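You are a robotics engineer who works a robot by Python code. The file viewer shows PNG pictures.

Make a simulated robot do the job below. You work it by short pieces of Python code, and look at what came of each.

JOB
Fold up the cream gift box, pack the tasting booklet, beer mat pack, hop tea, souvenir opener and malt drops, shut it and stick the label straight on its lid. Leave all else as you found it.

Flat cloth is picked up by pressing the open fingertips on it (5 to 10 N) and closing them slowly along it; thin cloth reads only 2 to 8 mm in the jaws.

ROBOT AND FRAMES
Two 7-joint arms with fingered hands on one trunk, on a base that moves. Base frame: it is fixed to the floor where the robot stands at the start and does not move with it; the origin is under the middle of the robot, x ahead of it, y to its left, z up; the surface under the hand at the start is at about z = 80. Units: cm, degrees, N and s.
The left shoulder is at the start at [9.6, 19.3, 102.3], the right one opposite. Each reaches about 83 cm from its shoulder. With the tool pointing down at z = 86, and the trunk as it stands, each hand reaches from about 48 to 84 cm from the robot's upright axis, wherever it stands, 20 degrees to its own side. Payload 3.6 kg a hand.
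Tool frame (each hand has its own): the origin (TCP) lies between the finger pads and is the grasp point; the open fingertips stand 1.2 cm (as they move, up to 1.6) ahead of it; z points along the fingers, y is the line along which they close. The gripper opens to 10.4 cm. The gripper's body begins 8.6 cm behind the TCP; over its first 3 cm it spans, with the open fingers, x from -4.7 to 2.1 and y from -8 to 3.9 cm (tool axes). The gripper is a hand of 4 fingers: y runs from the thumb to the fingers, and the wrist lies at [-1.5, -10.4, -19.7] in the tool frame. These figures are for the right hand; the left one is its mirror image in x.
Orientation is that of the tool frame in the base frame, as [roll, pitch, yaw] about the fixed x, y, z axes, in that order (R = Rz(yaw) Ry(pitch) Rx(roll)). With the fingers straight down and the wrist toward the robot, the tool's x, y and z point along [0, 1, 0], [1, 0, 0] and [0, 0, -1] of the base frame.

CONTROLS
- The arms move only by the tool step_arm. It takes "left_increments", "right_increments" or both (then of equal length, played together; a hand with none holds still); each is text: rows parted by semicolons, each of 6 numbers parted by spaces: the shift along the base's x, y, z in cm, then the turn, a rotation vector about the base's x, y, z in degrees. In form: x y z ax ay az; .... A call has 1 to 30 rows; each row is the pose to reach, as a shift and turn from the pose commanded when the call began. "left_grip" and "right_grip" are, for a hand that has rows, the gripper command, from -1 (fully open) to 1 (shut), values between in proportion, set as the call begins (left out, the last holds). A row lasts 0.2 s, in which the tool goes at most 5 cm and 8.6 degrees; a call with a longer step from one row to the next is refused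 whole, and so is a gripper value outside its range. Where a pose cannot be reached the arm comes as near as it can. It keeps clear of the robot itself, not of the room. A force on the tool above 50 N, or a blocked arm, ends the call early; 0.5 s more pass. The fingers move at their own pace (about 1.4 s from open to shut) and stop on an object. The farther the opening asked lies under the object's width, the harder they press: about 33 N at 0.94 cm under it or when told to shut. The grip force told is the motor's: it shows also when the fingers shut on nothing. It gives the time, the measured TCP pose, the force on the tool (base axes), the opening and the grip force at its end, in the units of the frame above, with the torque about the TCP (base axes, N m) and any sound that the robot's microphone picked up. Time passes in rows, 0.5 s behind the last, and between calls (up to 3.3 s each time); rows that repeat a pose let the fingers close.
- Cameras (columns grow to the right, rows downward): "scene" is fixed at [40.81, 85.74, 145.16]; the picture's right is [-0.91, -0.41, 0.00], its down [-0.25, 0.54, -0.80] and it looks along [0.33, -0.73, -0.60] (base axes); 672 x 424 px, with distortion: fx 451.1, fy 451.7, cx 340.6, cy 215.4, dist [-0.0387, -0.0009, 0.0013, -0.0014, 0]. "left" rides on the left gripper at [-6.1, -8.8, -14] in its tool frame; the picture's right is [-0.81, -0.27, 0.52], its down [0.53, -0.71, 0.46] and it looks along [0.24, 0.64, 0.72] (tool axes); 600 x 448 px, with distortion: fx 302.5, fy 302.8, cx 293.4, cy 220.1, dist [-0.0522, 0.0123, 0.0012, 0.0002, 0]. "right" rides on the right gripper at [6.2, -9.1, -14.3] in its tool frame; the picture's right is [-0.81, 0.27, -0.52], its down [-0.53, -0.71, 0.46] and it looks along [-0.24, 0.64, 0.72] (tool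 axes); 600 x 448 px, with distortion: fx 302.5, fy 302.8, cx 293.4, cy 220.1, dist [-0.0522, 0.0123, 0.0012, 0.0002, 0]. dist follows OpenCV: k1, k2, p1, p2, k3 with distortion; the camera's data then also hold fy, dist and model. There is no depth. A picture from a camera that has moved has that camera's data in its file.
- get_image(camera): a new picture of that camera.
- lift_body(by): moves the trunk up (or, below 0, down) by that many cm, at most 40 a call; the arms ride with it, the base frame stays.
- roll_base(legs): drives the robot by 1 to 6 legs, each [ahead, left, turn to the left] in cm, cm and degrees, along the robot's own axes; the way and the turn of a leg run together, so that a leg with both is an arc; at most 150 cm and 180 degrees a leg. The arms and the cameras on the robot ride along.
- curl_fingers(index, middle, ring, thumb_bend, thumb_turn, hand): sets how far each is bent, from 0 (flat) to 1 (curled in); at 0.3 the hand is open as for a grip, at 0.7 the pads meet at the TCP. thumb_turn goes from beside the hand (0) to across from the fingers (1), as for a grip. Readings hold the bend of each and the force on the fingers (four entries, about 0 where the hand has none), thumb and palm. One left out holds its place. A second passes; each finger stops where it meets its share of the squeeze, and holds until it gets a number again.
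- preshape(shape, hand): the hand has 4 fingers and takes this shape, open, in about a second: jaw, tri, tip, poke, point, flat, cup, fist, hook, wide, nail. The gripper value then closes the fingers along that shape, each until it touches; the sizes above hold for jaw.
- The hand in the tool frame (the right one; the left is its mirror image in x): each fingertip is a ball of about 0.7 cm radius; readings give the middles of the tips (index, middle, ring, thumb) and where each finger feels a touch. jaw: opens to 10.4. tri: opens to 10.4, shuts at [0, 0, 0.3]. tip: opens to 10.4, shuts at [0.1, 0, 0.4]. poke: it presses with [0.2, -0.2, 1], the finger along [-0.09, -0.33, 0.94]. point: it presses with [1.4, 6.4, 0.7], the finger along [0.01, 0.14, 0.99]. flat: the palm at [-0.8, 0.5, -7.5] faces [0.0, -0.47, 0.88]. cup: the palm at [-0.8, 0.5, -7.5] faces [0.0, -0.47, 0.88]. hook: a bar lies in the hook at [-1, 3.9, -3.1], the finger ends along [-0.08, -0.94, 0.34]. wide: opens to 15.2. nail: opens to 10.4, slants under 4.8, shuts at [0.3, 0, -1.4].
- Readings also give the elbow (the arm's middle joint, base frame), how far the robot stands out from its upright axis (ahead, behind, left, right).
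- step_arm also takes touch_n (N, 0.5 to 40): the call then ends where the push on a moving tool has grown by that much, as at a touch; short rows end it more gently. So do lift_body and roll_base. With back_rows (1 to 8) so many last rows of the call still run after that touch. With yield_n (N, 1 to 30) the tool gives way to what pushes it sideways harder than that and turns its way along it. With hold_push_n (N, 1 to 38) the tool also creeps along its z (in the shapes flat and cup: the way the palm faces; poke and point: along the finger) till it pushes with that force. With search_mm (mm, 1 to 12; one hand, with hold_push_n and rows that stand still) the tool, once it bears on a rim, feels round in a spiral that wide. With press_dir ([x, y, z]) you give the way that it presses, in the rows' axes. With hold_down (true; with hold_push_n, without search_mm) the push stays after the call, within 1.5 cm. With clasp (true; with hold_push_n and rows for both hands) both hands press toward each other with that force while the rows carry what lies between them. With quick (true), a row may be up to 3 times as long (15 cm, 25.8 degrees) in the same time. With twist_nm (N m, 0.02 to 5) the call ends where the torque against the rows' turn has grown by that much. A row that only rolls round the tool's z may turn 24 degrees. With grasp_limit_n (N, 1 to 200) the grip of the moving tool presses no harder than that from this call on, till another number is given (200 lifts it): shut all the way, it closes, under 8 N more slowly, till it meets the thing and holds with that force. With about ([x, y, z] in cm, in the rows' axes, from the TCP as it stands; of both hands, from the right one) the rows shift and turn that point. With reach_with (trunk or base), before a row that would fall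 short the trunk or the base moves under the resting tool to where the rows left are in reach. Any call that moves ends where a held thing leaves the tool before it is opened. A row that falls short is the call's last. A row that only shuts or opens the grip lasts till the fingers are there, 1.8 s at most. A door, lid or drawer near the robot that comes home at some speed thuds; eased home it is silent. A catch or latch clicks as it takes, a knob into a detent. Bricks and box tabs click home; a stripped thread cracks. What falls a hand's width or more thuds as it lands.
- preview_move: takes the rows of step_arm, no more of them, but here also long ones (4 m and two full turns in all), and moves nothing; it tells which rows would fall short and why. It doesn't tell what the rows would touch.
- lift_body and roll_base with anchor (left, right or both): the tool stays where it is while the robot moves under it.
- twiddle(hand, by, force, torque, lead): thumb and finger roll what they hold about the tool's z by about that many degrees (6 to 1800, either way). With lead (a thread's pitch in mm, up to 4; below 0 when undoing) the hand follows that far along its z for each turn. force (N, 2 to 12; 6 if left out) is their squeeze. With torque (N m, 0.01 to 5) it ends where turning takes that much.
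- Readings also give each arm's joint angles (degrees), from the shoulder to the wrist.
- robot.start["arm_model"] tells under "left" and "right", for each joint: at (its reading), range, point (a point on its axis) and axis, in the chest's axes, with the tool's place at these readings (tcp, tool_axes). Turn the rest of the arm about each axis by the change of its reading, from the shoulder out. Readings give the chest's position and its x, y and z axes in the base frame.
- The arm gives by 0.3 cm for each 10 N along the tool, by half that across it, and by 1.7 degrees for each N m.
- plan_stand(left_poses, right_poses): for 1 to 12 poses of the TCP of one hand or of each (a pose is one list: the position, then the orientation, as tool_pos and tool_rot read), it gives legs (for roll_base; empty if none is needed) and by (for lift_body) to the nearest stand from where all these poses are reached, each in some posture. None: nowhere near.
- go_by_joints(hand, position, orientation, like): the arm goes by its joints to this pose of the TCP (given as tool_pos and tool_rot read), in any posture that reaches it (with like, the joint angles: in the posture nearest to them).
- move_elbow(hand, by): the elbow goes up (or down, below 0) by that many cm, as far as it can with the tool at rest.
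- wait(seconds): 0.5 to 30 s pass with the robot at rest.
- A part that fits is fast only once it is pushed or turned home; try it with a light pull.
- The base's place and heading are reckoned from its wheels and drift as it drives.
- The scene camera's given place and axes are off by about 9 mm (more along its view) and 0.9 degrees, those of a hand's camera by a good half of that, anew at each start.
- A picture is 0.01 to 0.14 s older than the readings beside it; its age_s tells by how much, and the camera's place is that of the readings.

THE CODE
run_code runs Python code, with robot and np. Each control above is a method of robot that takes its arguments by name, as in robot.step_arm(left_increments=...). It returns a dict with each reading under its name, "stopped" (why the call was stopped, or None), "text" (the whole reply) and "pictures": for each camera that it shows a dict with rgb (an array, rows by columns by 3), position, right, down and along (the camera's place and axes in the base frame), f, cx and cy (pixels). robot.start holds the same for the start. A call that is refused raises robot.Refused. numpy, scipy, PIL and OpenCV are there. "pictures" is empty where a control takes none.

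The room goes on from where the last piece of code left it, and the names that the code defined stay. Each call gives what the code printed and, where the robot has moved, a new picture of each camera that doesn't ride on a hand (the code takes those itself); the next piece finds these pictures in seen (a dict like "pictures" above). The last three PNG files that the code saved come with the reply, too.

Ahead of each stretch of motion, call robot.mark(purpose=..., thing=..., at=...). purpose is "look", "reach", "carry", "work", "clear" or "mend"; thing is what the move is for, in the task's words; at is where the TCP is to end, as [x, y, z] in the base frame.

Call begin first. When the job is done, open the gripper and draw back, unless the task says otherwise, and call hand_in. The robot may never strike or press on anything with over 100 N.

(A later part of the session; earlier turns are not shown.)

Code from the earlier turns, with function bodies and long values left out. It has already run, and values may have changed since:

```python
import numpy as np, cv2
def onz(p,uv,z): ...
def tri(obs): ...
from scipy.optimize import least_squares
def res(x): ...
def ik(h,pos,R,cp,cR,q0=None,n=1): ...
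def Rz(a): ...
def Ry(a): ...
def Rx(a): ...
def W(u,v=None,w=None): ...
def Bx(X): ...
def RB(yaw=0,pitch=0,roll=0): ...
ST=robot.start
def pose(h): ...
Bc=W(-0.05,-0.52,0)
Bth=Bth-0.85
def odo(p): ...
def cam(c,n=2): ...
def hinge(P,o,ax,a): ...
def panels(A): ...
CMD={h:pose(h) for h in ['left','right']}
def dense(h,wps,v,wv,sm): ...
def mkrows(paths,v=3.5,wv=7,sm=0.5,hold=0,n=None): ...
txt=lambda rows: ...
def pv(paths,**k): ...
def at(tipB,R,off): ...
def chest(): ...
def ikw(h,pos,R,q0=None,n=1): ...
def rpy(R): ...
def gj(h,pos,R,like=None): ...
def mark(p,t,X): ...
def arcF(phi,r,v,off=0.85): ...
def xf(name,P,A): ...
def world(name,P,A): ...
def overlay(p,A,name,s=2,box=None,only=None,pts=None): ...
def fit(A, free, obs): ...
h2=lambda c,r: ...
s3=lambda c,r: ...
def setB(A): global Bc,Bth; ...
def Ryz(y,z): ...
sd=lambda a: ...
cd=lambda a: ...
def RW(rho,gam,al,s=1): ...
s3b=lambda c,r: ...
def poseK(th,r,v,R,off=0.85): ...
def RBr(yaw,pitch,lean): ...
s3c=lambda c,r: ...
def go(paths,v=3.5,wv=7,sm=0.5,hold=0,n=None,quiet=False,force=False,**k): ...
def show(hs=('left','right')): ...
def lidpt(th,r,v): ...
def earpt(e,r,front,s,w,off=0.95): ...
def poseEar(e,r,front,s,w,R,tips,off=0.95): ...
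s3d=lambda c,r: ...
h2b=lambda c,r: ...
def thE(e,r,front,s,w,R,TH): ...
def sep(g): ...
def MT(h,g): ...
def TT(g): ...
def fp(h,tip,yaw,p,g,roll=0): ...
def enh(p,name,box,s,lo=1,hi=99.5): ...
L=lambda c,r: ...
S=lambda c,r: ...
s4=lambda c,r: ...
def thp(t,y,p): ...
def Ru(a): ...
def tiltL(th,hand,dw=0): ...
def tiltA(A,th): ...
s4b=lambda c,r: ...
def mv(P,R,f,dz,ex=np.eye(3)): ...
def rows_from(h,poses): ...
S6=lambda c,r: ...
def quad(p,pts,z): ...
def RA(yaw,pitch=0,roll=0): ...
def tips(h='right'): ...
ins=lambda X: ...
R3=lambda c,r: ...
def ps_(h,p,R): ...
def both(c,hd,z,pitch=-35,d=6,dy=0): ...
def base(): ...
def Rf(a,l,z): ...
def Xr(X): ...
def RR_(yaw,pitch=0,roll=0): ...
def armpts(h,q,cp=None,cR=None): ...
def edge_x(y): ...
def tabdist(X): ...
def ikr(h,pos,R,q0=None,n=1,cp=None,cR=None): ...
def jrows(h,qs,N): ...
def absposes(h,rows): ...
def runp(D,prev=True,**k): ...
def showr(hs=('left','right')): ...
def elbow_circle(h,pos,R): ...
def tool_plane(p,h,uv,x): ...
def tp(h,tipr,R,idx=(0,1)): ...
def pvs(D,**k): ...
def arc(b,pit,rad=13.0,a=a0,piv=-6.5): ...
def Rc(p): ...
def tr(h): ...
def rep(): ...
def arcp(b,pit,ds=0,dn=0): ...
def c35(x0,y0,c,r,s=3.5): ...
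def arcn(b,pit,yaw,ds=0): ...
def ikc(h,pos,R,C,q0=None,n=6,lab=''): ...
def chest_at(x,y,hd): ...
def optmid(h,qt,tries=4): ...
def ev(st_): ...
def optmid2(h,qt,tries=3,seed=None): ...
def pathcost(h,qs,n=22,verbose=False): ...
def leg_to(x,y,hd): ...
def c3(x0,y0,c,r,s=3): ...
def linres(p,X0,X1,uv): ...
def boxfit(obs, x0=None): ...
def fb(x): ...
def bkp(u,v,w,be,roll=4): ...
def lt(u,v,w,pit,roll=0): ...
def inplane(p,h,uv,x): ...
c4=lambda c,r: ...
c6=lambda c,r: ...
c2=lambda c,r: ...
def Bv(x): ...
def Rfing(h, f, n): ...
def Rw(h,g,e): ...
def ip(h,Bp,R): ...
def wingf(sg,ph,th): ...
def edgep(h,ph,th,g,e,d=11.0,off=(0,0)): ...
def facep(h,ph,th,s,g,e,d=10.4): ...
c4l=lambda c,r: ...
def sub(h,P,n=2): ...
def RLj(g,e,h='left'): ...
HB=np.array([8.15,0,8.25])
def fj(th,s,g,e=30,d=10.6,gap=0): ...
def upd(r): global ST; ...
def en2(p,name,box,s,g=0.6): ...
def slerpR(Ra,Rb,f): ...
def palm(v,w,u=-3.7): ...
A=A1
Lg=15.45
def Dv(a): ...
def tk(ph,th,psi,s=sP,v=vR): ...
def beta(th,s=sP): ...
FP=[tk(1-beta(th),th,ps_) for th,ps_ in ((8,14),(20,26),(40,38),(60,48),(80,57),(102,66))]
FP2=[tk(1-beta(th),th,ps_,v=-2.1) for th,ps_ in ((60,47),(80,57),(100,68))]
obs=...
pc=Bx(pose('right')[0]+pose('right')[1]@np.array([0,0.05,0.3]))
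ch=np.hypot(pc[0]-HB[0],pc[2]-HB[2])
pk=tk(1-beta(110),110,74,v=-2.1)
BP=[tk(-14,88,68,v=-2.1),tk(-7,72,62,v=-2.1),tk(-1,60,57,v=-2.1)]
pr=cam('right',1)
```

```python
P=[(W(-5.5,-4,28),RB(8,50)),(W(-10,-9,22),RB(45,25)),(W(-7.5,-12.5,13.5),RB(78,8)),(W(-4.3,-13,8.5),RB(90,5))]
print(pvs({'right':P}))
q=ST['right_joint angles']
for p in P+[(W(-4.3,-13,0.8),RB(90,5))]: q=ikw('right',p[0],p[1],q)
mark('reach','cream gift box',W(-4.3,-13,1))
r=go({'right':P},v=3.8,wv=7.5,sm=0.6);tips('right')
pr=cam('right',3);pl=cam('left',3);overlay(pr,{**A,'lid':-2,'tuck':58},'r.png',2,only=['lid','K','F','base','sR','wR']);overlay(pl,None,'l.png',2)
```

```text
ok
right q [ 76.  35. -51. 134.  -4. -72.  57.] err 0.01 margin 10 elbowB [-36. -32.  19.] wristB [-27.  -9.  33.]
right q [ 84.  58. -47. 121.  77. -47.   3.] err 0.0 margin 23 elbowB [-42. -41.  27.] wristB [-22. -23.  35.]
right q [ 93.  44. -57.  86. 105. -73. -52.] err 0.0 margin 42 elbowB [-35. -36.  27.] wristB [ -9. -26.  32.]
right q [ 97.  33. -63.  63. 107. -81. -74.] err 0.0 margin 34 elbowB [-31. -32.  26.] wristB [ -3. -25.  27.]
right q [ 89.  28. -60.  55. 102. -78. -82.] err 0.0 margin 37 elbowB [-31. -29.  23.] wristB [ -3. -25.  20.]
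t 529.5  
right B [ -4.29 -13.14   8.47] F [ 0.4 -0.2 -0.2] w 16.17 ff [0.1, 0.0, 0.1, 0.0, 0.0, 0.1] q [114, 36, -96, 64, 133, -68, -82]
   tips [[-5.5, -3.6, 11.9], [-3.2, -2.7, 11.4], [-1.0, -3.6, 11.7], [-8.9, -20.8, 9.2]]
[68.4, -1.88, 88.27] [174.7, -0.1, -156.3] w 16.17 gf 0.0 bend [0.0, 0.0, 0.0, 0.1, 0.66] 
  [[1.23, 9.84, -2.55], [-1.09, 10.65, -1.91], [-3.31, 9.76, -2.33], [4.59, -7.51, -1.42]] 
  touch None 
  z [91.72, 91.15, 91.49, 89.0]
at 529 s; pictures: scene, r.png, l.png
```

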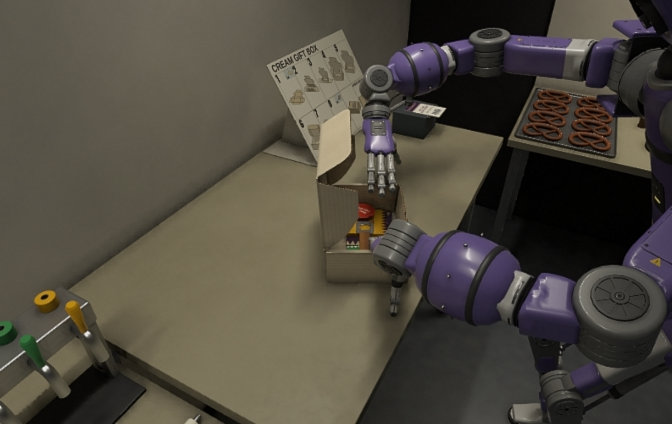

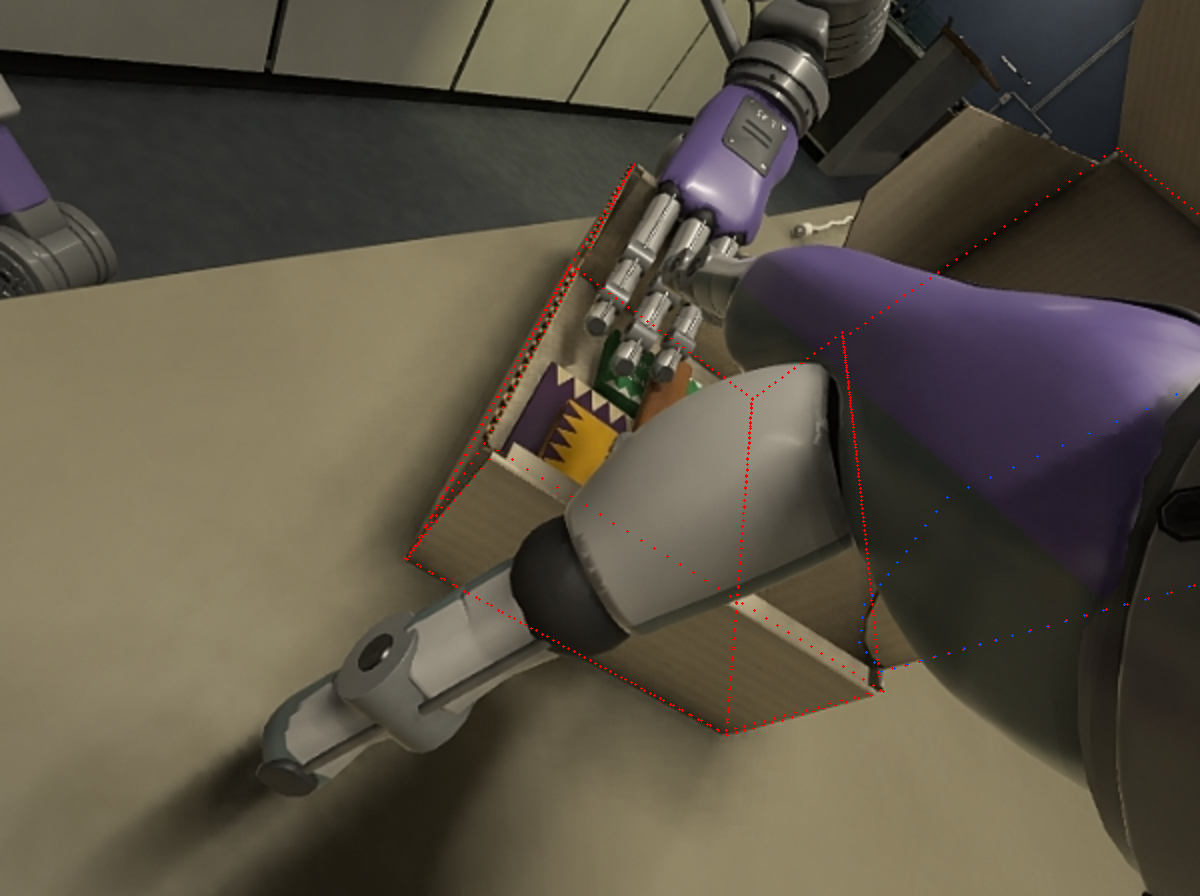

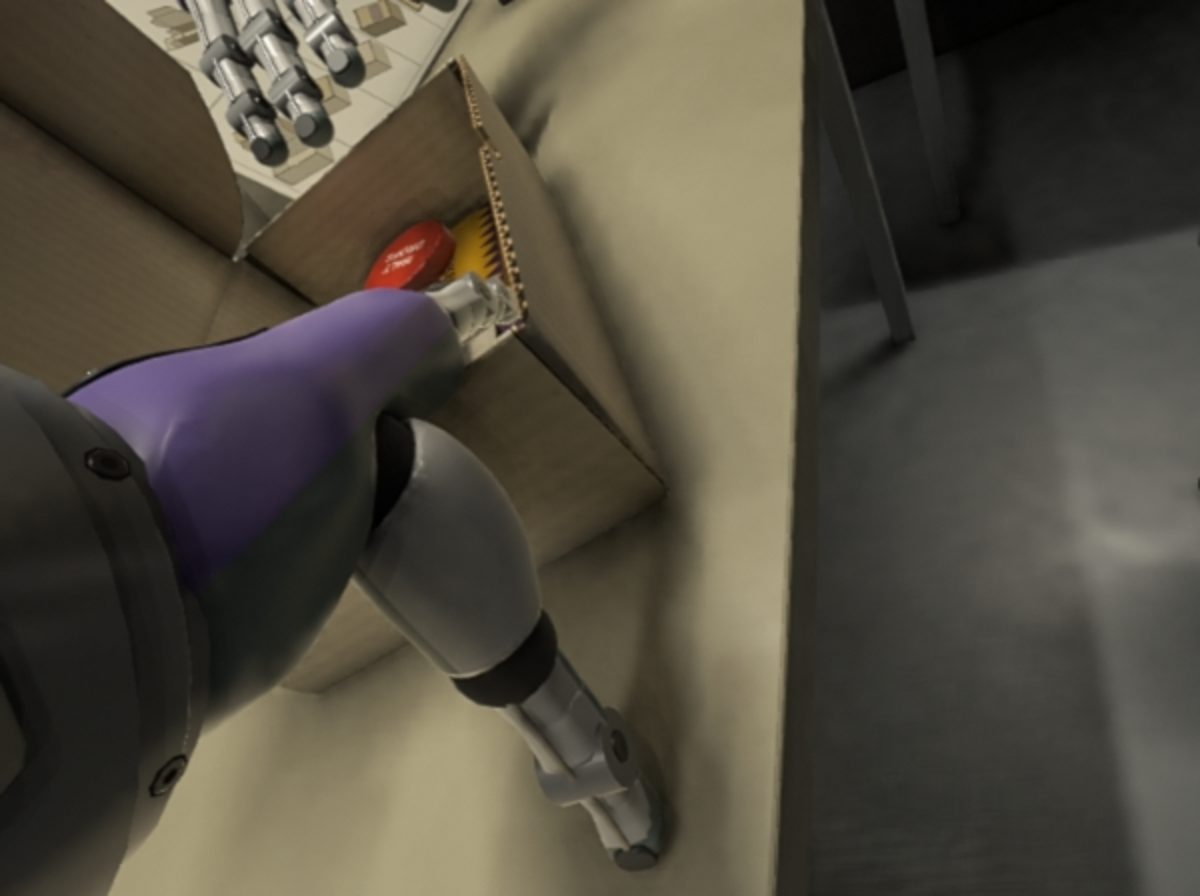

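```python
ps=cam('scene',2);X,e=tri([(pl,c2(408,257)),(ps,np.array([365,210.]))]);print('tin',Bx(X).round(1),e)
print(Bx(onz(pr,c2(760,597),88.1)).round(2),Bx(onz(pr,c2(515,446),88.1)).round(2),Bx(onz(pr,c2(745,608),88.1)).round(2))
RpR=RB(90,8)
def palmR(v,w,u=-4.3): return (W(u,v,w)-RpR@np.array([0,2.1,-6.85]),RpR)
mark('work','cream gift box',palmR(-11.25,8.3)[0])
r=go({'right':[palmR(-11.3,8.9)]},v=2.4,wv=3);tips('right')
r=upd(robot.step_arm(right_increments=';'.join(['0 0 0 0 0 0']*6),hold_push_n=25,press_dir=Bv([0,0.1,-0.995]).tolist()));show();tips('right')
pr=cam('right',3);pl=cam('left',3);overlay(pr,None,'r.png',2);en2(pl,'l.png',(100,10,300,190),5)
```

```text
tin [-0.2 -8.3  3.2] [array([ 0., -0.]), array([-0., -0.])]
[[  2.15 -11.25   8.3 ]] [[ -7.6  -11.41   8.3 ]] [[  1.52 -12.01   8.3 ]]
t 530.7  
right B [ -4.32 -12.44   1.83] F [0.1 0.7 0.6] w 16.15 ff [0.0, 0.1, 0.1, 0.0, 0.0, 0.0] q [105, 32, -95, 56, 134, -66, -90]
   tips [[-5.6, -3.1, 5.7], [-3.3, -2.2, 5.2], [-1.1, -3.1, 5.5], [-8.9, -20.1, 2.2]]
[68.09, -1.25, 81.63] [172.0, 0.1, -156.2] w 16.15 gf 0.1 bend [0.0, 0.0, 0.0, 0.1, 0.66] 
  [[1.23, 9.84, -2.55], [-1.09, 10.65, -1.91], [-3.31, 9.76, -2.33], [4.59, -7.51, -1.42]] 
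  touch None 
  z [85.52, 85.01, 85.3, 81.98]
t 532.4  
left B [-4.75 12.45  0.73] F [ 2.7 -0.5 23.4] w 15.93 ff [0.0, 0.0, 0.0, 0.1, 1.9, 21.4] q [88, 45, -71, 82, 103, -57, -58]
   tips [[-5.6, 3.0, 3.9], [-3.3, 2.1, 3.3], [-1.3, 3.0, 3.9], [-4.4, 20.1, 0.9]]
right B [ -4.11 -12.01   0.61] F [-1.1 -2.2 25.1] w 16.26 ff [0.1, 0.1, 0.1, 0.1, 1.9, 22.8] q [103, 30, -93, 53, 134, -66, -92]
   tips [[-5.4, -2.7, 4.6], [-3.1, -1.8, 4.2], [-0.8, -2.7, 4.5], [-8.6, -19.7, 0.9]]
[68.11, -0.77, 80.41] [171.1, 0.6, -156.4] w 16.26 gf 12.8 bend [0.0, 0.0, 0.0, 0.08, 0.67] 
  [[1.23, 9.84, -2.55], [-1.09, 10.65, -1.91], [-3.31, 9.76, -2.33], [4.48, -7.55, -1.55]] 
  touch [None, None, None, [4.65, -7.64, -0.72]] 
  z [84.44, 83.96, 84.26, 80.73]
at 532 s; pictures: scene, r.png, l.png
```

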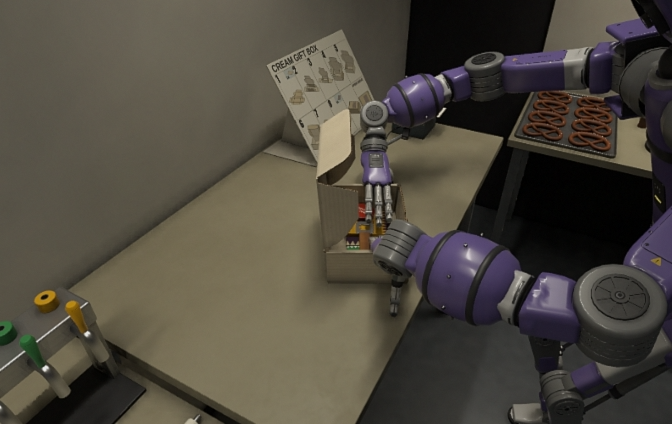

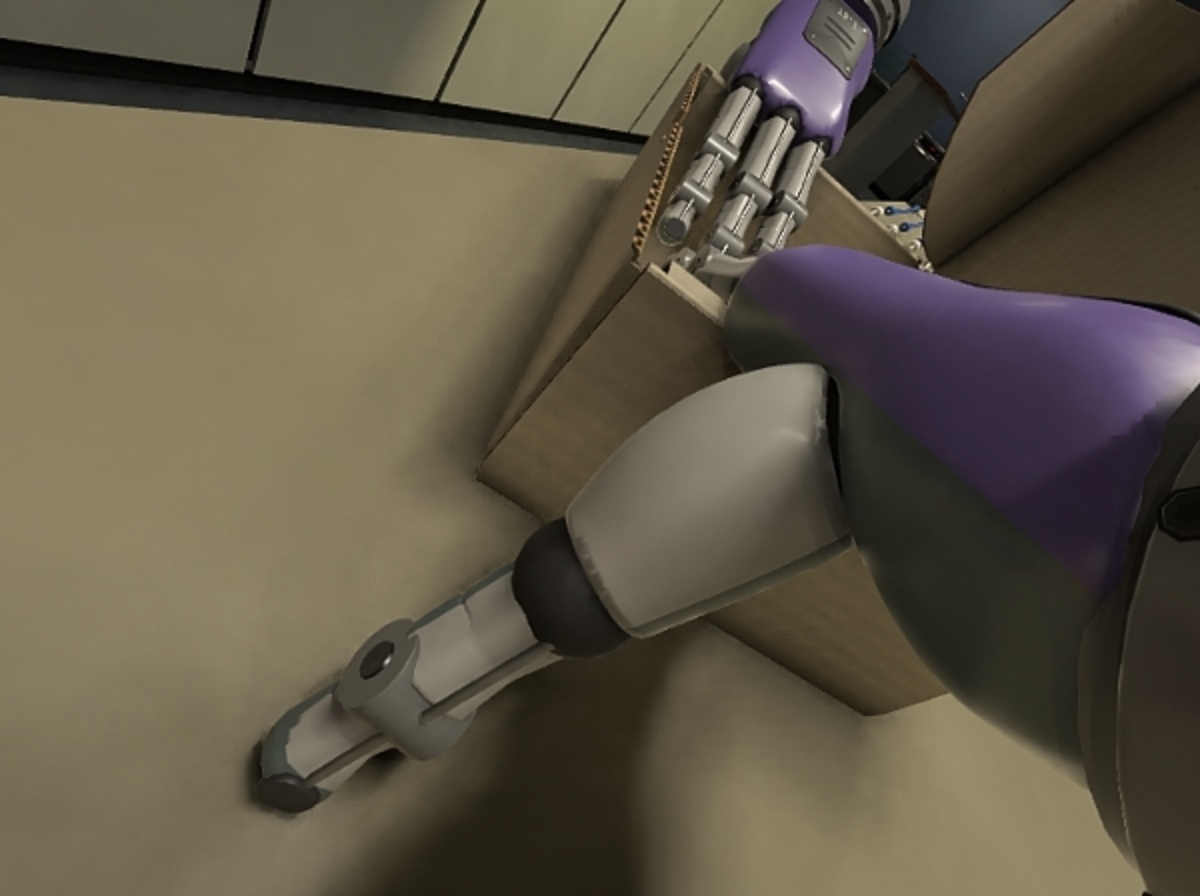

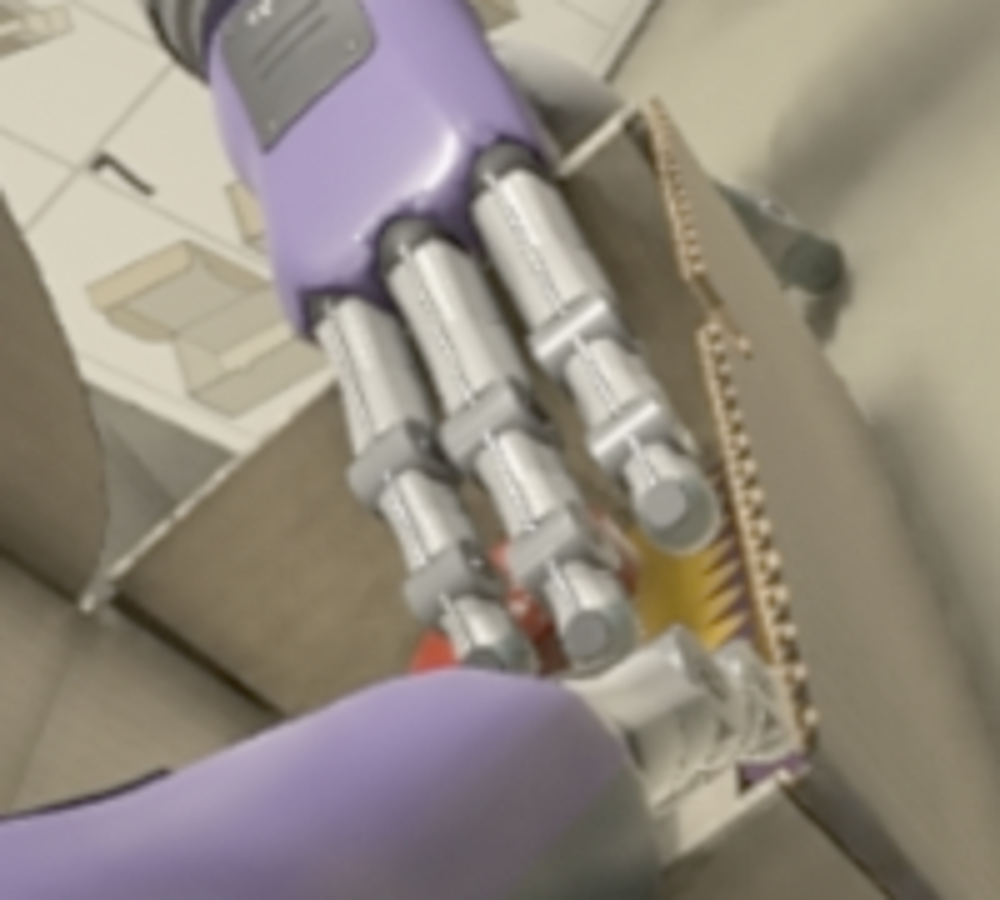

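```python
CMD['right']=pose('right');CMD['left']=pose('left')
for yaw,pit,rol in ((-90,0,0),(-90,20,0),(-75,10,0),(-60,10,0),(-90,20,10),(-90,20,-10)):
    R=RB(yaw,pit,rol);print((yaw,pit,rol),'z axis B',(R[:,2]@Rz(Bth)).round(2))
    for X in ((10.4,0,21),(4.4,0,11.7)):
        ikw('left',W(*X)-R@np.array([-0.6,2,0.4]),R)
for yaw,pit in ((0,60),(0,70),(20,60),(30,60)):
    R=RB(yaw,pit);print('R',yaw,pit)
    for X in ((-12,0,16),(-5.5,0,12.5)): ikw('right',W(*X),R,[72,18,-55,97,-45,-49,78])
```

```text
(-90, 0, 0) z axis B [-0. -0. -1.]
left q [121.   1. -51.  11.  86. -82. -73.] err 2.33 margin 9 elbowB [-20.  19.  38.] wristB [ 9. 13. 41.]
left q [106.  14. -63.  42.  96. -77. -60.] err 0.0 margin 37 elbowB [-19.  25.  30.] wristB [ 6. 12. 32.]
(-90, 20, 0) z axis B [ 0.   -0.34 -0.94]
left q [115.   6. -49.  12. 105. -80. -82.] err 1.65 margin 10 elbowB [-19.  22.  36.] wristB [10. 19. 36.]
left q [ 95.  17. -45.  44. 100. -75. -71.] err 0.0 margin 40 elbowB [-21.  28.  25.] wristB [ 6. 19. 26.]
(-75, 10, 0) z axis B [ 0.04 -0.17 -0.98]
left q [113.  11. -52.  32.  92. -74. -54.] err 0.01 margin 30 elbowB [-19.  24.  34.] wristB [ 8. 16. 39.]
left q [ 95.  24. -55.  65.  89. -64. -41.] err 0.0 margin 47 elbowB [-22.  32.  25.] wristB [ 2. 16. 29.]
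(-60, 10, 0) z axis B [ 0.09 -0.15 -0.98]
left q [108.  21. -57.  57.  83. -64. -25.] err 0.0 margin 44 elbowB [-20.  29.  31.] wristB [ 4. 15. 39.]
left q [ 93.  30. -59.  79.  75. -56. -14.] err 0.0 margin 53 elbowB [-22.  34.  25.] wristB [-2. 15. 29.]
(-90, 20, 10) z axis B [ 0.17 -0.34 -0.93]
left q [108.  11. -41.  30.  95. -75. -77.] err 0.01 margin 28 elbowB [-19.  25.  32.] wristB [ 9. 19. 36.]
left q [ 88.  23. -44.  63.  94. -65. -67.] err 0.0 margin 46 elbowB [-23.  31.  22.] wristB [ 3. 19. 26.]
(-90, 20, -10) z axis B [-0.17 -0.34 -0.93]
left q [115.   7. -51.  11. 108. -82. -77.] err 3.77 margin 9 elbowB [-19.  22.  35.] wristB [10. 19. 35.]
left q [106.   6. -48.  12. 106. -85. -83.] err 0.62 margin 10 elbowB [-19.  22.  30.] wristB [ 9. 18. 26.]
R 0 60
right q [ 36.  19. -51. 130. -59. -55.  61.] err 0.0 margin 14 elbowB [-51. -22.   6.] wristB [-34.  -1.  17.]
right q [ 45.  19. -53. 115. -59. -52.  73.] err 0.0 margin 29 elbowB [-46. -23.   7.] wristB [-28.  -2.  13.]
R 0 70
right q [ 35.  21. -53. 124. -78. -50.  79.] err 0.0 margin 20 elbowB [-52. -23.   6.] wristB [-34.  -1.  13.]
right q [ 45.  20. -56. 108. -79. -51.  91.] err 0.0 margin 36 elbowB [-46. -23.   7.] wristB [-28.  -2.   9.]
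R 20 60
right q [ 36.  32. -42. 132. -37. -32.  60.] err 0.0 margin 12 elbowB [-52. -29.   9.] wristB [-32.  -9.  17.]
right q [ 42.  26. -41. 115. -40. -23.  65.] err 0.0 margin 29 elbowB [-48. -27.   8.] wristB [-26.  -9.  13.]
R 30 60
right q [ 36.  35. -36. 129. -16. -18.  47.] err 0.0 margin 15 elbowB [-52. -31.  10.] wristB [-31. -12.  17.]
right q [ 44.  30. -38. 112. -17. -10.  49.] err 0.0 margin 32 elbowB [-48. -29.   9.] wristB [-24. -12.  13.]
at 532 s; pictures: none, as the robot has not moved
```

```python
IXL=np.array([-0.6,0.85,0.4]);IXR=np.array([0,3.0,0.4]);vL=2.0
def lidp(al,d,R,gap=0,v=None):
    a=np.radians(al);X=HB+d*np.array([-np.cos(a),0,np.sin(a)])+(0.85+gap)*np.array([np.sin(a),0,np.cos(a)]);X[1]=vL if v is None else v
    return (W(*X)-R@IXL,R)
RwR=RB(0,58)
Rwait=(W(-11,2,21.3)-RwR@IXR,RwR)
mark('clear','cream gift box',W(-4.3,12.5,6))
r=upd(robot.step_arm(left_increments='0 0 2 0 0 0;0 0 5.2 0 0 0;0 0 8 0 0 0',right_increments='0 0 2 0 0 0;0 0 5.2 0 0 0;0 0 8 0 0 0'));show()
CMD['right']=pose('right');CMD['left']=pose('left')
pr=cam('right',3);pl=cam('left',3);overlay(pr,{**A,'lid':-2,'tuck':58},'r.png',2,only=['lid','K','F','base','sR','wR']);overlay(pl,{**A,'lid':-2,'tuck':58},'l.png',2,only=['lid','K','F','base','sL','wR','tuck'])
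PL=[(W(-4.5,15.5,12),RB(-85,6,2)),(W(-1,19.5,17),RB(-75,10,6)),(W(7,19,21),RB(-72,12,10)),(W(11.3,14.5,22.5),RB(-78,14,12)),lidp(94.5,14.2,RB(-85,14,11),gap=1.2,v=8),lidp(94.5,14,RB(-85,12,11),gap=0.8)]
PR=[(W(-7.5,-12.5,13),RB(76,12)),(W(-11.5,-8,17),RB(42,32)),(W(-13,-1,18.8),RB(10,52)),Rwait]
print(pvs({'left':PL,'right':PR}))
q=ST['left_joint angles']
for p in PL: q=ikw('left',p[0],p[1],q)
```

```text
t 534.1  
left B [-4.92 12.56  7.4 ] F [ 0.1 -1.2  0.1] w 15.94 ff [0.0, 0.1, 0.0, 0.1, 0.0, 0.0] q [94, 48, -69, 89, 102, -63, -50]
   tips [[-5.8, 3.1, 10.5], [-3.5, 2.1, 9.9], [-1.4, 3.1, 10.4], [-5.5, 20.2, 7.6]]
right B [ -4.3  -12.09   7.53] F [ 0.1 -1.  -0.1] w 16.37 ff [0.1, 0.0, 0.0, 0.0, 0.0, 0.0] q [110, 35, -93, 63, 132, -68, -83]
   tips [[-5.5, -2.7, 11.4], [-3.2, -1.8, 10.9], [-1.0, -2.7, 11.2], [-8.8, -20.0, 7.9]]
ok
left q [ 88.  52. -55.  93. 101. -68. -47.] err 0.0 margin 47 elbowB [-28.  45.  26.] wristB [-5. 28. 31.]
left q [ 88.  56. -47.  93.  99. -66. -42.] err 0.0 margin 49 elbowB [-29.  47.  27.] wristB [-5. 33. 35.]
left q [ 98.  46. -48.  75.  95. -68. -47.] err 0.0 margin 47 elbowB [-25.  42.  29.] wristB [ 1. 32. 38.]
left q [104.  32. -47.  56.  95. -72. -60.] err 0.0 margin 43 elbowB [-21.  36.  30.] wristB [ 6. 28. 39.]
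left q [109.  22. -47.  42.  95. -76. -68.] err 0.0 margin 39 elbowB [-19.  30.  32.] wristB [ 8. 24. 39.]
left q [111.  15. -51.  41.  93. -72. -63.] err 0.0 margin 38 elbowB [-19.  27.  33.] wristB [ 8. 17. 39.]
at 534 s; pictures: scene, r.png, l.png
```

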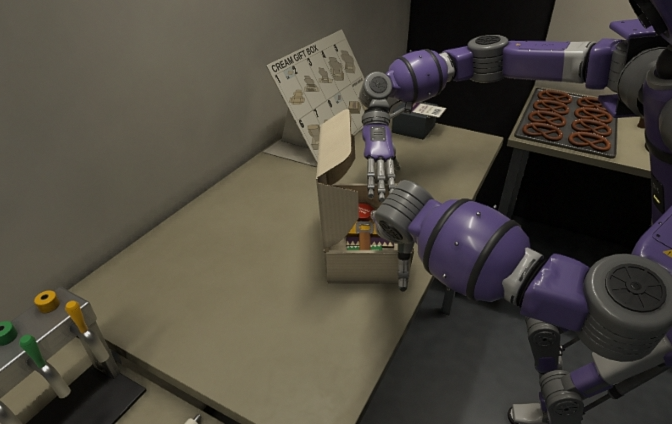

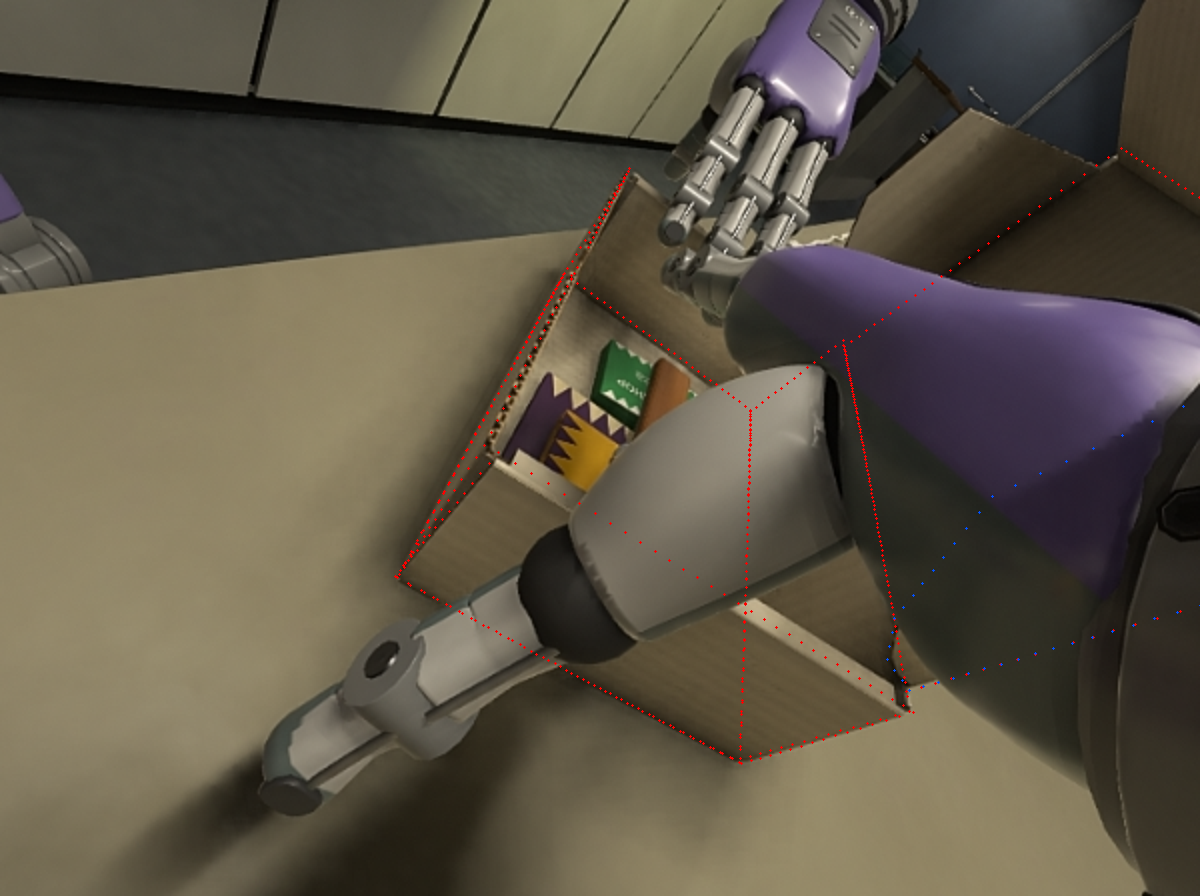

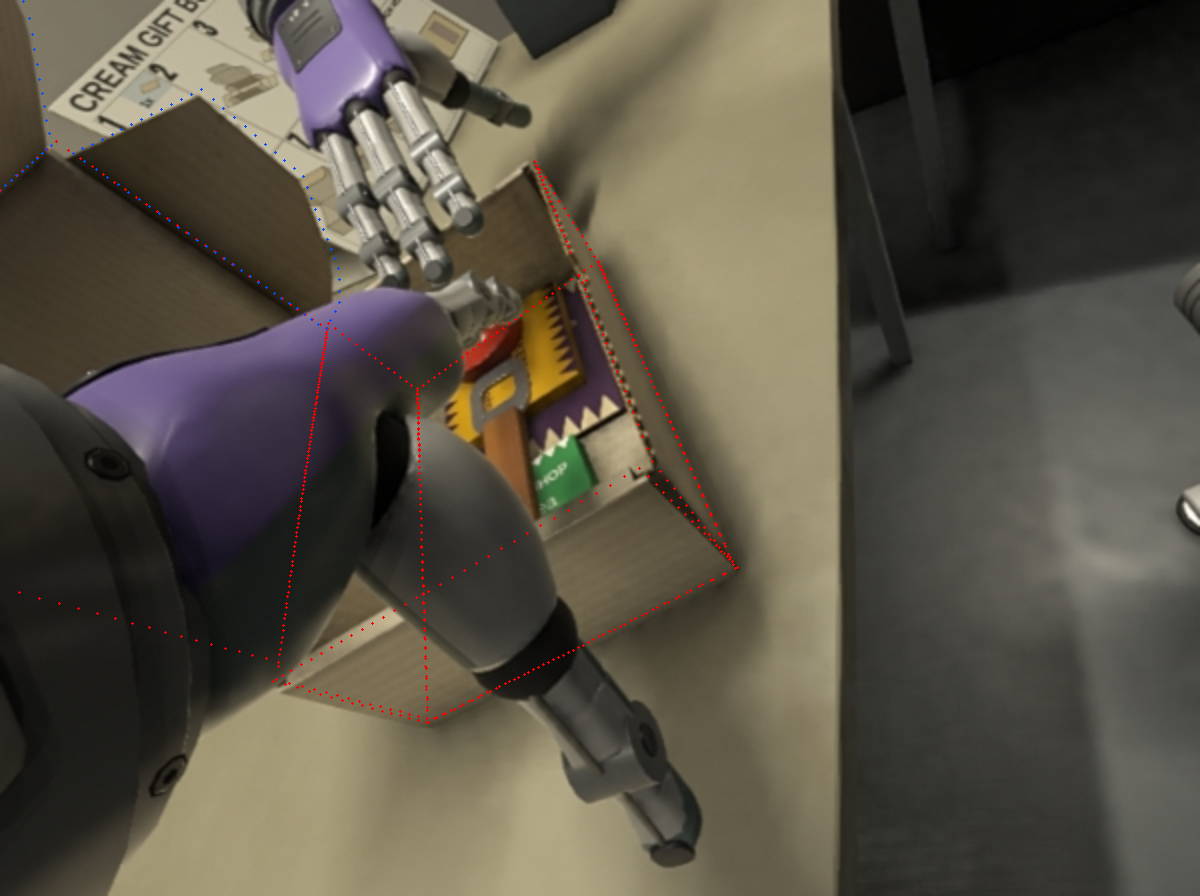

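```python
mark('reach','cream gift box',PL[-1][0])
r=go({'left':PL,'right':PR},v=3.5,wv=7,sm=0.6,left_grip=0.94,right_grip=0.13);tips('left');tips('right')
pr=cam('right',3);pl=cam('left',3);overlay(pr,{**A,'lid':-2.5,'tuck':58},'r.png',2,only=['lid','K','F','base','sR','wR','tuck']);overlay(pl,{**A,'lid':-2.5,'tuck':58},'l.png',2,only=['lid','K','F','base','sL','wR','tuck'])
```

```text
t 538.2  
left B [11.18  3.15 22.2 ] F [1.  0.  0.5] w 0.33 ff [0.1, 0.0, 0.0, 0.1, 0.0, 0.0] q [114, 18, -64, 41, 105, -67, -64]
   tips [[10.7, 2.3, 21.8], [12.3, 2.6, 22.2], [13.9, 2.5, 22.9], [11.0, 3.7, 22.0]]
right B [-12.98   1.93  18.8 ] F [-0.4  0.2  0.2] w 4.53 ff [0.0, 0.1, 0.0, 0.1, 0.1, 0.0] q [56, 24, -70, 135, -52, -78, 64]
   tips [[-11.0, 2.6, 21.1], [-11.1, 0.8, 21.2], [-11.5, -0.9, 21.4], [-14.3, 1.9, 16.1]]
[76.05, 19.24, 102.0] [167.8, -10.5, 31.1] w 0.33 gf 0.1 bend [0.7, 0.7, 0.68, 0.72, 1.0] 
  [[-0.62, 0.68, 0.42], [1.05, 0.62, 0.32], [2.67, 0.98, -0.01], [-0.11, -0.61, 0.08]] 
  touch None 
  z [101.62, 102.01, 102.7, 101.78]
[54.4, 8.45, 98.6] [121.5, 0.2, 113.6] w 4.53 gf 0.1 bend [0.53, 0.53, 0.52, 0.53, 1.0] 
  [[0.62, 2.97, 0.45], [-1.1, 3.07, 0.36], [-2.8, 3.03, -0.06], [0.03, -3.01, 0.3]] 
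  touch None 
  z [100.9, 101.03, 101.22, 95.88]
at 538 s; pictures: scene, r.png, l.png
```

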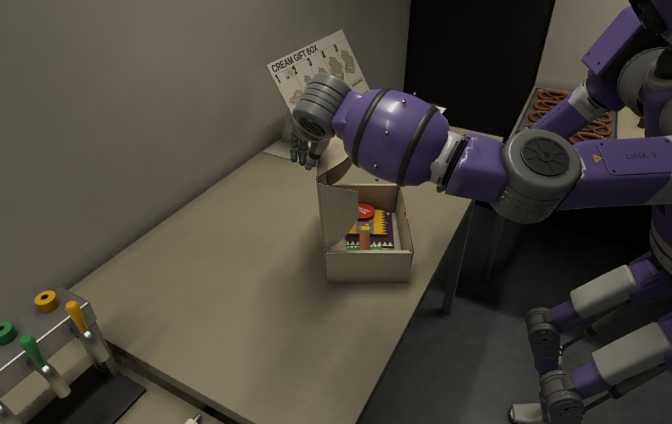

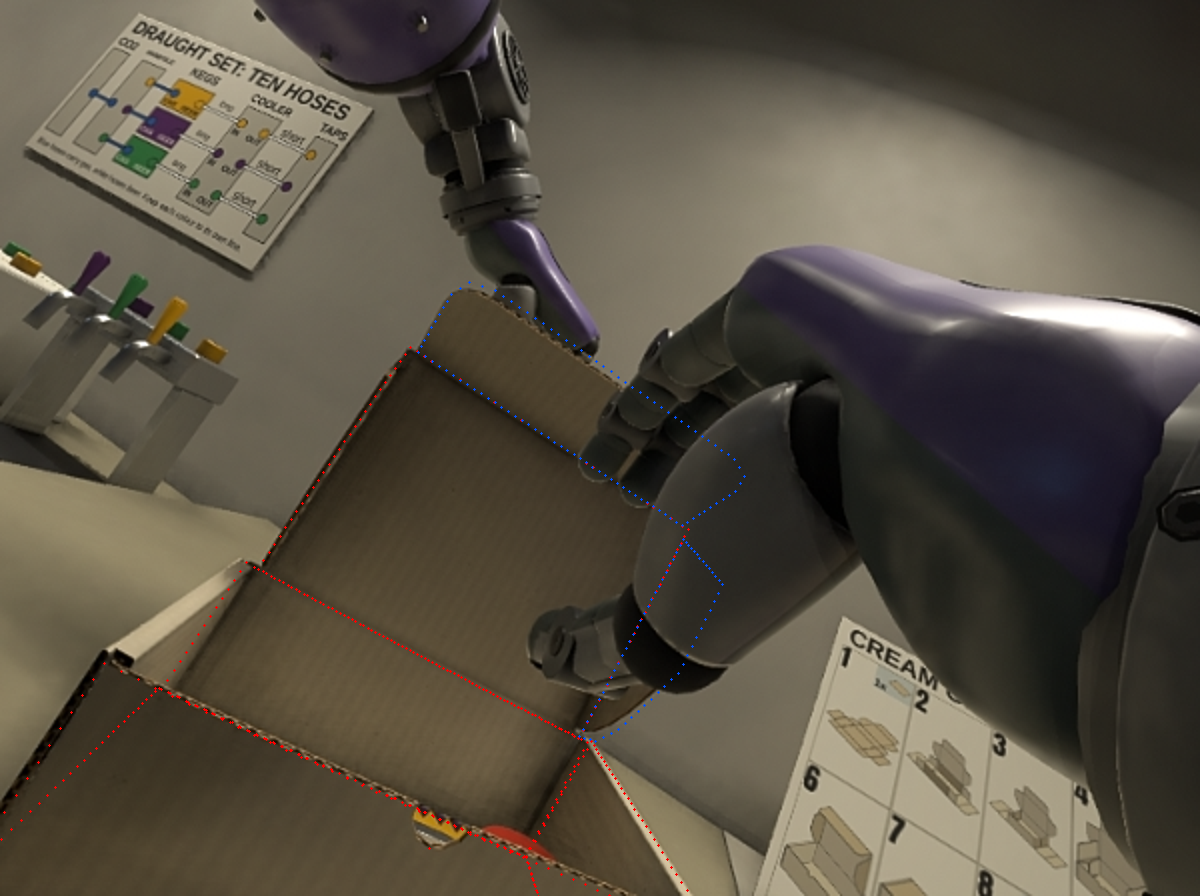

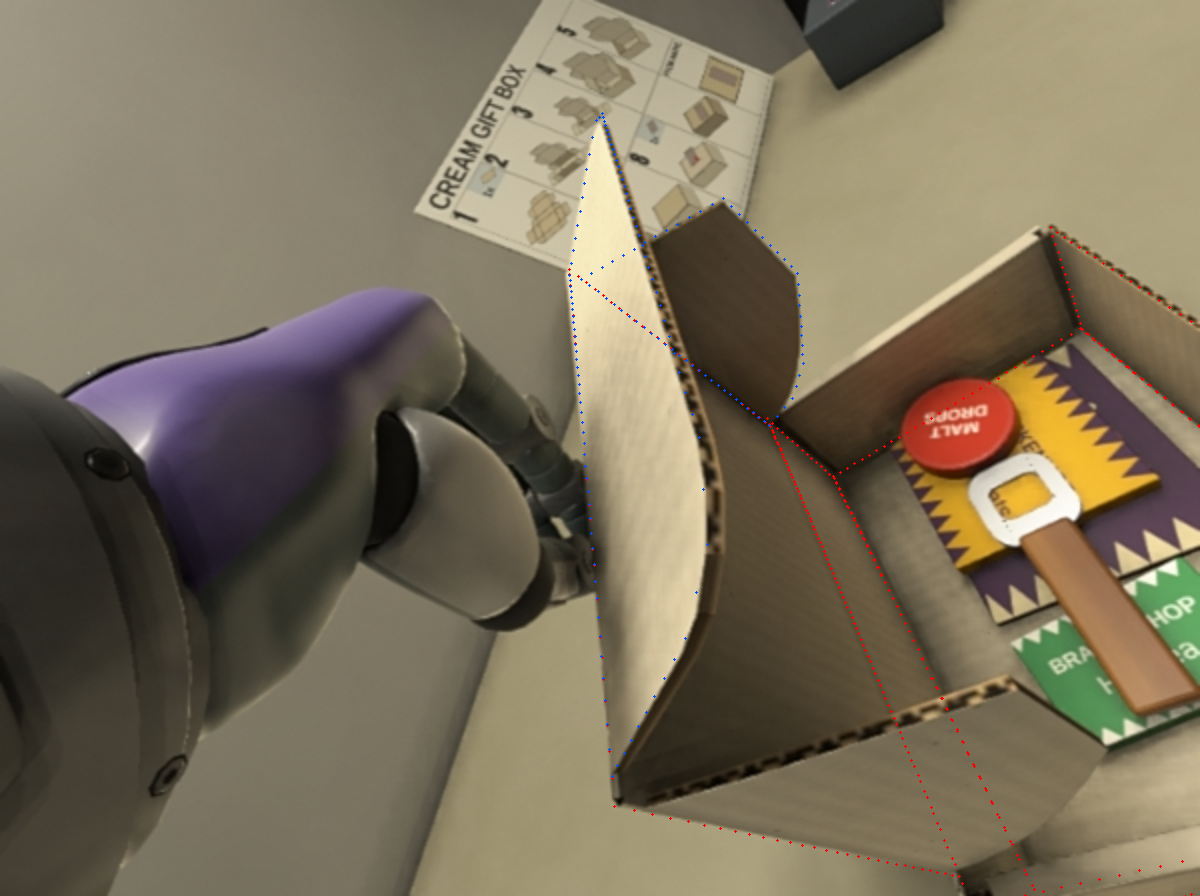

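```python
ps=cam('scene',4);pl=cam('left',4);pr=cam('right',4)
en2(pl,'l.png',(420,150,600,330),6,0.8);en2(pr,'r.png',(190,380,350,448),6);en2(ps,'s.png',(330,180,420,260),10,0.8)
```

```text
at 538 s; pictures: l.png, r.png, s.png
```

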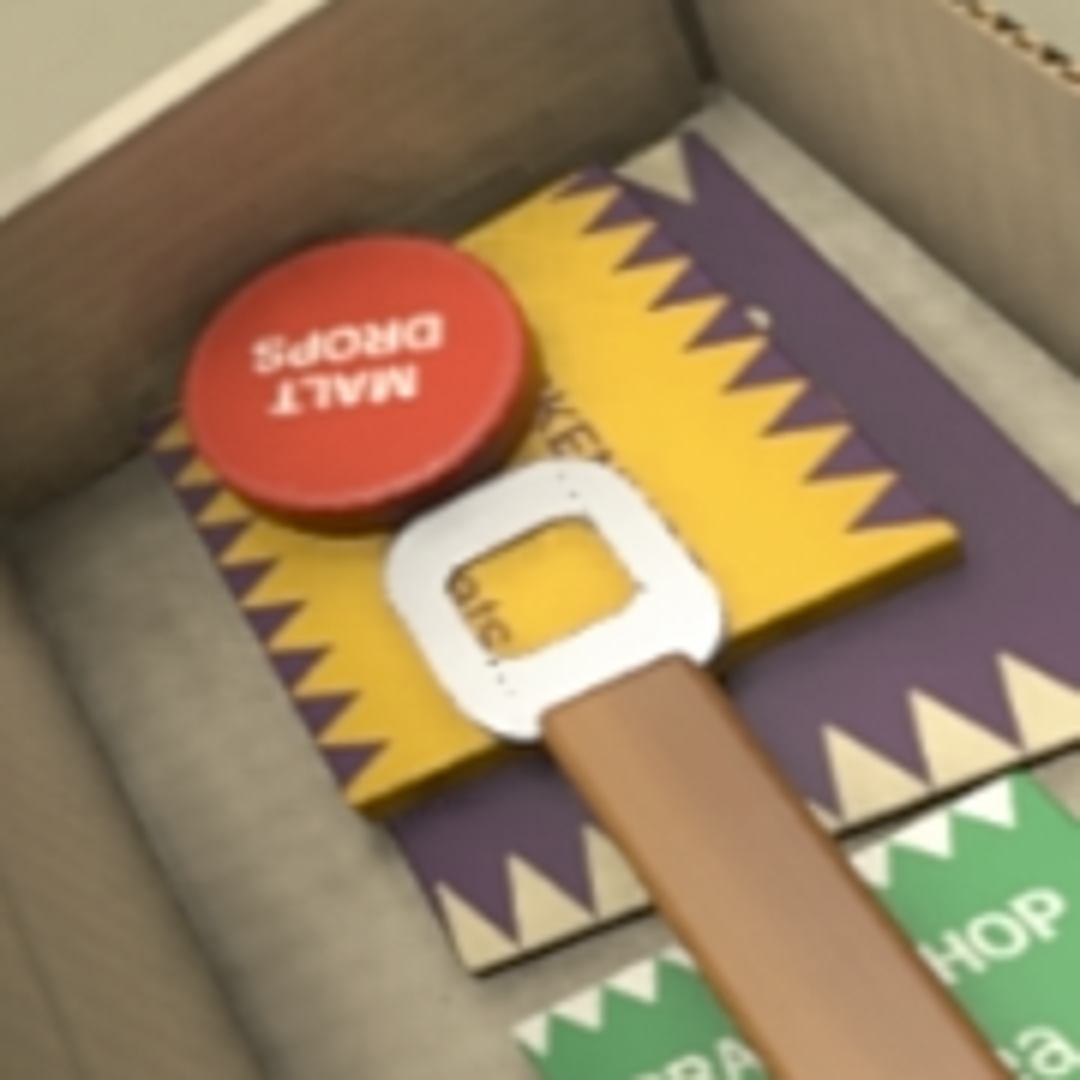

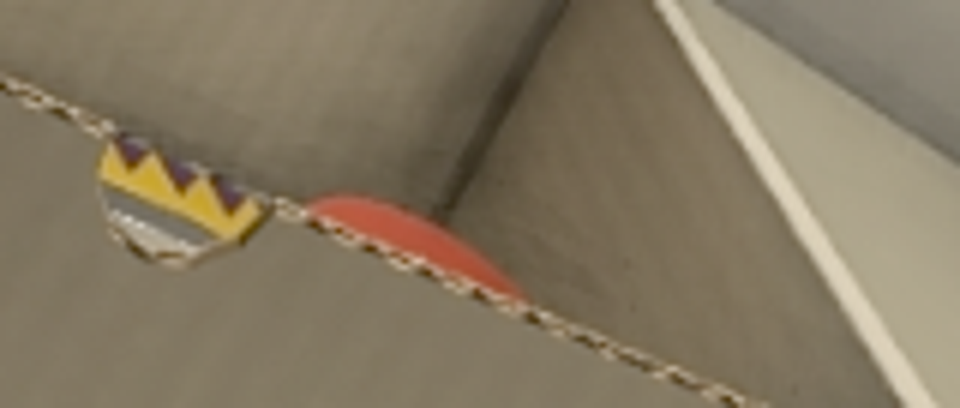

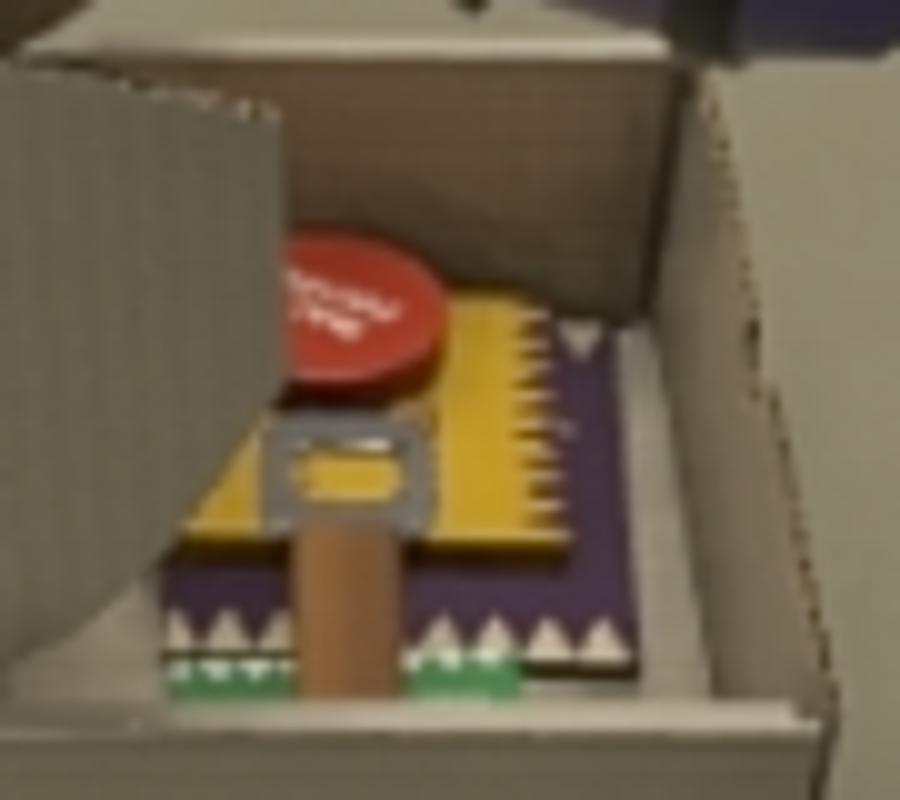

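```python
L6=lambda c,r:c3(420,150,c,r,6);R6=lambda c,r:c3(190,380,c,r,6);S10=lambda c,r:c3(330,180,c,r,10)
rimL=[L6(*x) for x in ((185,395),(225,305),(300,253),(395,233),(470,255),(520,325),(515,390),(450,470),(340,510),(230,480))]
rimR=[R6(*x) for x in ((315,203),(365,195),(440,222),(515,290))]
def res(x):
    o=[]
    for p,pts in ((pl,rimL),(pr,rimR)):
        for uv in pts:
            X=Bx(onz(p,uv,79.8+x[2]))[0];o.append(np.hypot(X[0]-x[0],X[1]-x[1])-x[3])
    return o
s=least_squares(res,[1,-7,3.3,2.6]);print(s.x.round(2),np.round(s.fun,2))
for nm,uv in (('mat RF',(598,168)),('mat RB',(143,440)),('mat LF',(948,518)),('mat LB',(350,803))):
    print(nm,[Bx(onz(pl,L6(*uv),79.8+w))[0].round(2).tolist() for w in (1.4,1.8,2.2)])
print('mat LF bottom',[Bx(onz(pl,L6(962,555),79.8+w))[0].round(2).tolist() for w in (0.7,0.9)])
for nm,uv,w in (('book RF',(690,130),0.85),('book LB',(475,975),0.85),('floor corner RF',(715,88),0.4),('floor corner RB',(10,530),0.4),('wall top in',(330,3),8.3),('wall top in',(3,222),8.3)):
    print(nm,Bx(onz(pl,L6(*uv),79.8+w))[0].round(2))
print(Bx(pl['position']),Bx(pr['position']))
```

```text
[ 0.2  -8.07  3.81  2.82] [-0.01  0.05  0.06  0.06 -0.01 -0.06 -0.02  0.04  0.04 -0.07 -0.04  0.05
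  0.15 -0.22]
mat RF [[-5.32, -10.94, 1.4], [-5.25, -10.62, 1.8], [-5.17, -10.3, 2.2]]
mat RB [[3.97, -10.94, 1.4], [3.93, -10.62, 1.8], [3.89, -10.3, 2.2]]
mat LF [[-5.18, -1.98, 1.4], [-5.11, -1.78, 1.8], [-5.03, -1.57, 2.2]]
mat LB [[4.19, -2.06, 1.4], [4.14, -1.85, 1.8], [4.1, -1.64, 2.2]]
mat LF bottom [[-5.09, -1.73, 0.7], [-5.05, -1.63, 0.9]]
book RF [ -6.92 -11.04   0.85]
book LB [3.96 1.14 0.85]
floor corner RF [ -7.82 -11.93   0.4 ]
floor corner RB [  7.36 -11.48   0.4 ]
wall top in [ -3.05 -11.37   8.3 ]
wall top in [  3.34 -11.39   8.3 ]
[ 0.72925064 14.63024373 33.48472308] [-29.2632907    7.68566874  18.3194709 ]
at 538 s; pictures: none, as the robot has not moved
```

```python
a=pl['rgb'].astype(float)
en2(pl,'l.png',(440,178,520,248),14,0.7)
def ring(c,r,w): t=np.radians(np.arange(0,360,6));return [W(c[0]+r*np.cos(x),c[1]+r*np.sin(x),w) for x in t]
overlay(pl,None,'l2.png',12,box=(440,178,520,248),pts=ring((0.2,-8.07),2.82,1.85)+ring((0.2,-8.07),2.82,3.8))
overlay(pr,None,'r.png',10,box=(225,395,300,448),pts=ring((0.2,-8.07),2.82,3.8)+[Bc+Bv([u,-11.2,w]) for u in (7.9,) for w in np.arange(0.5,8.4,.5)])
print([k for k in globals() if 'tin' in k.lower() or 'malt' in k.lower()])
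```

```text
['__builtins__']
at 538 s; pictures: l.png, l2.png, r.png
```

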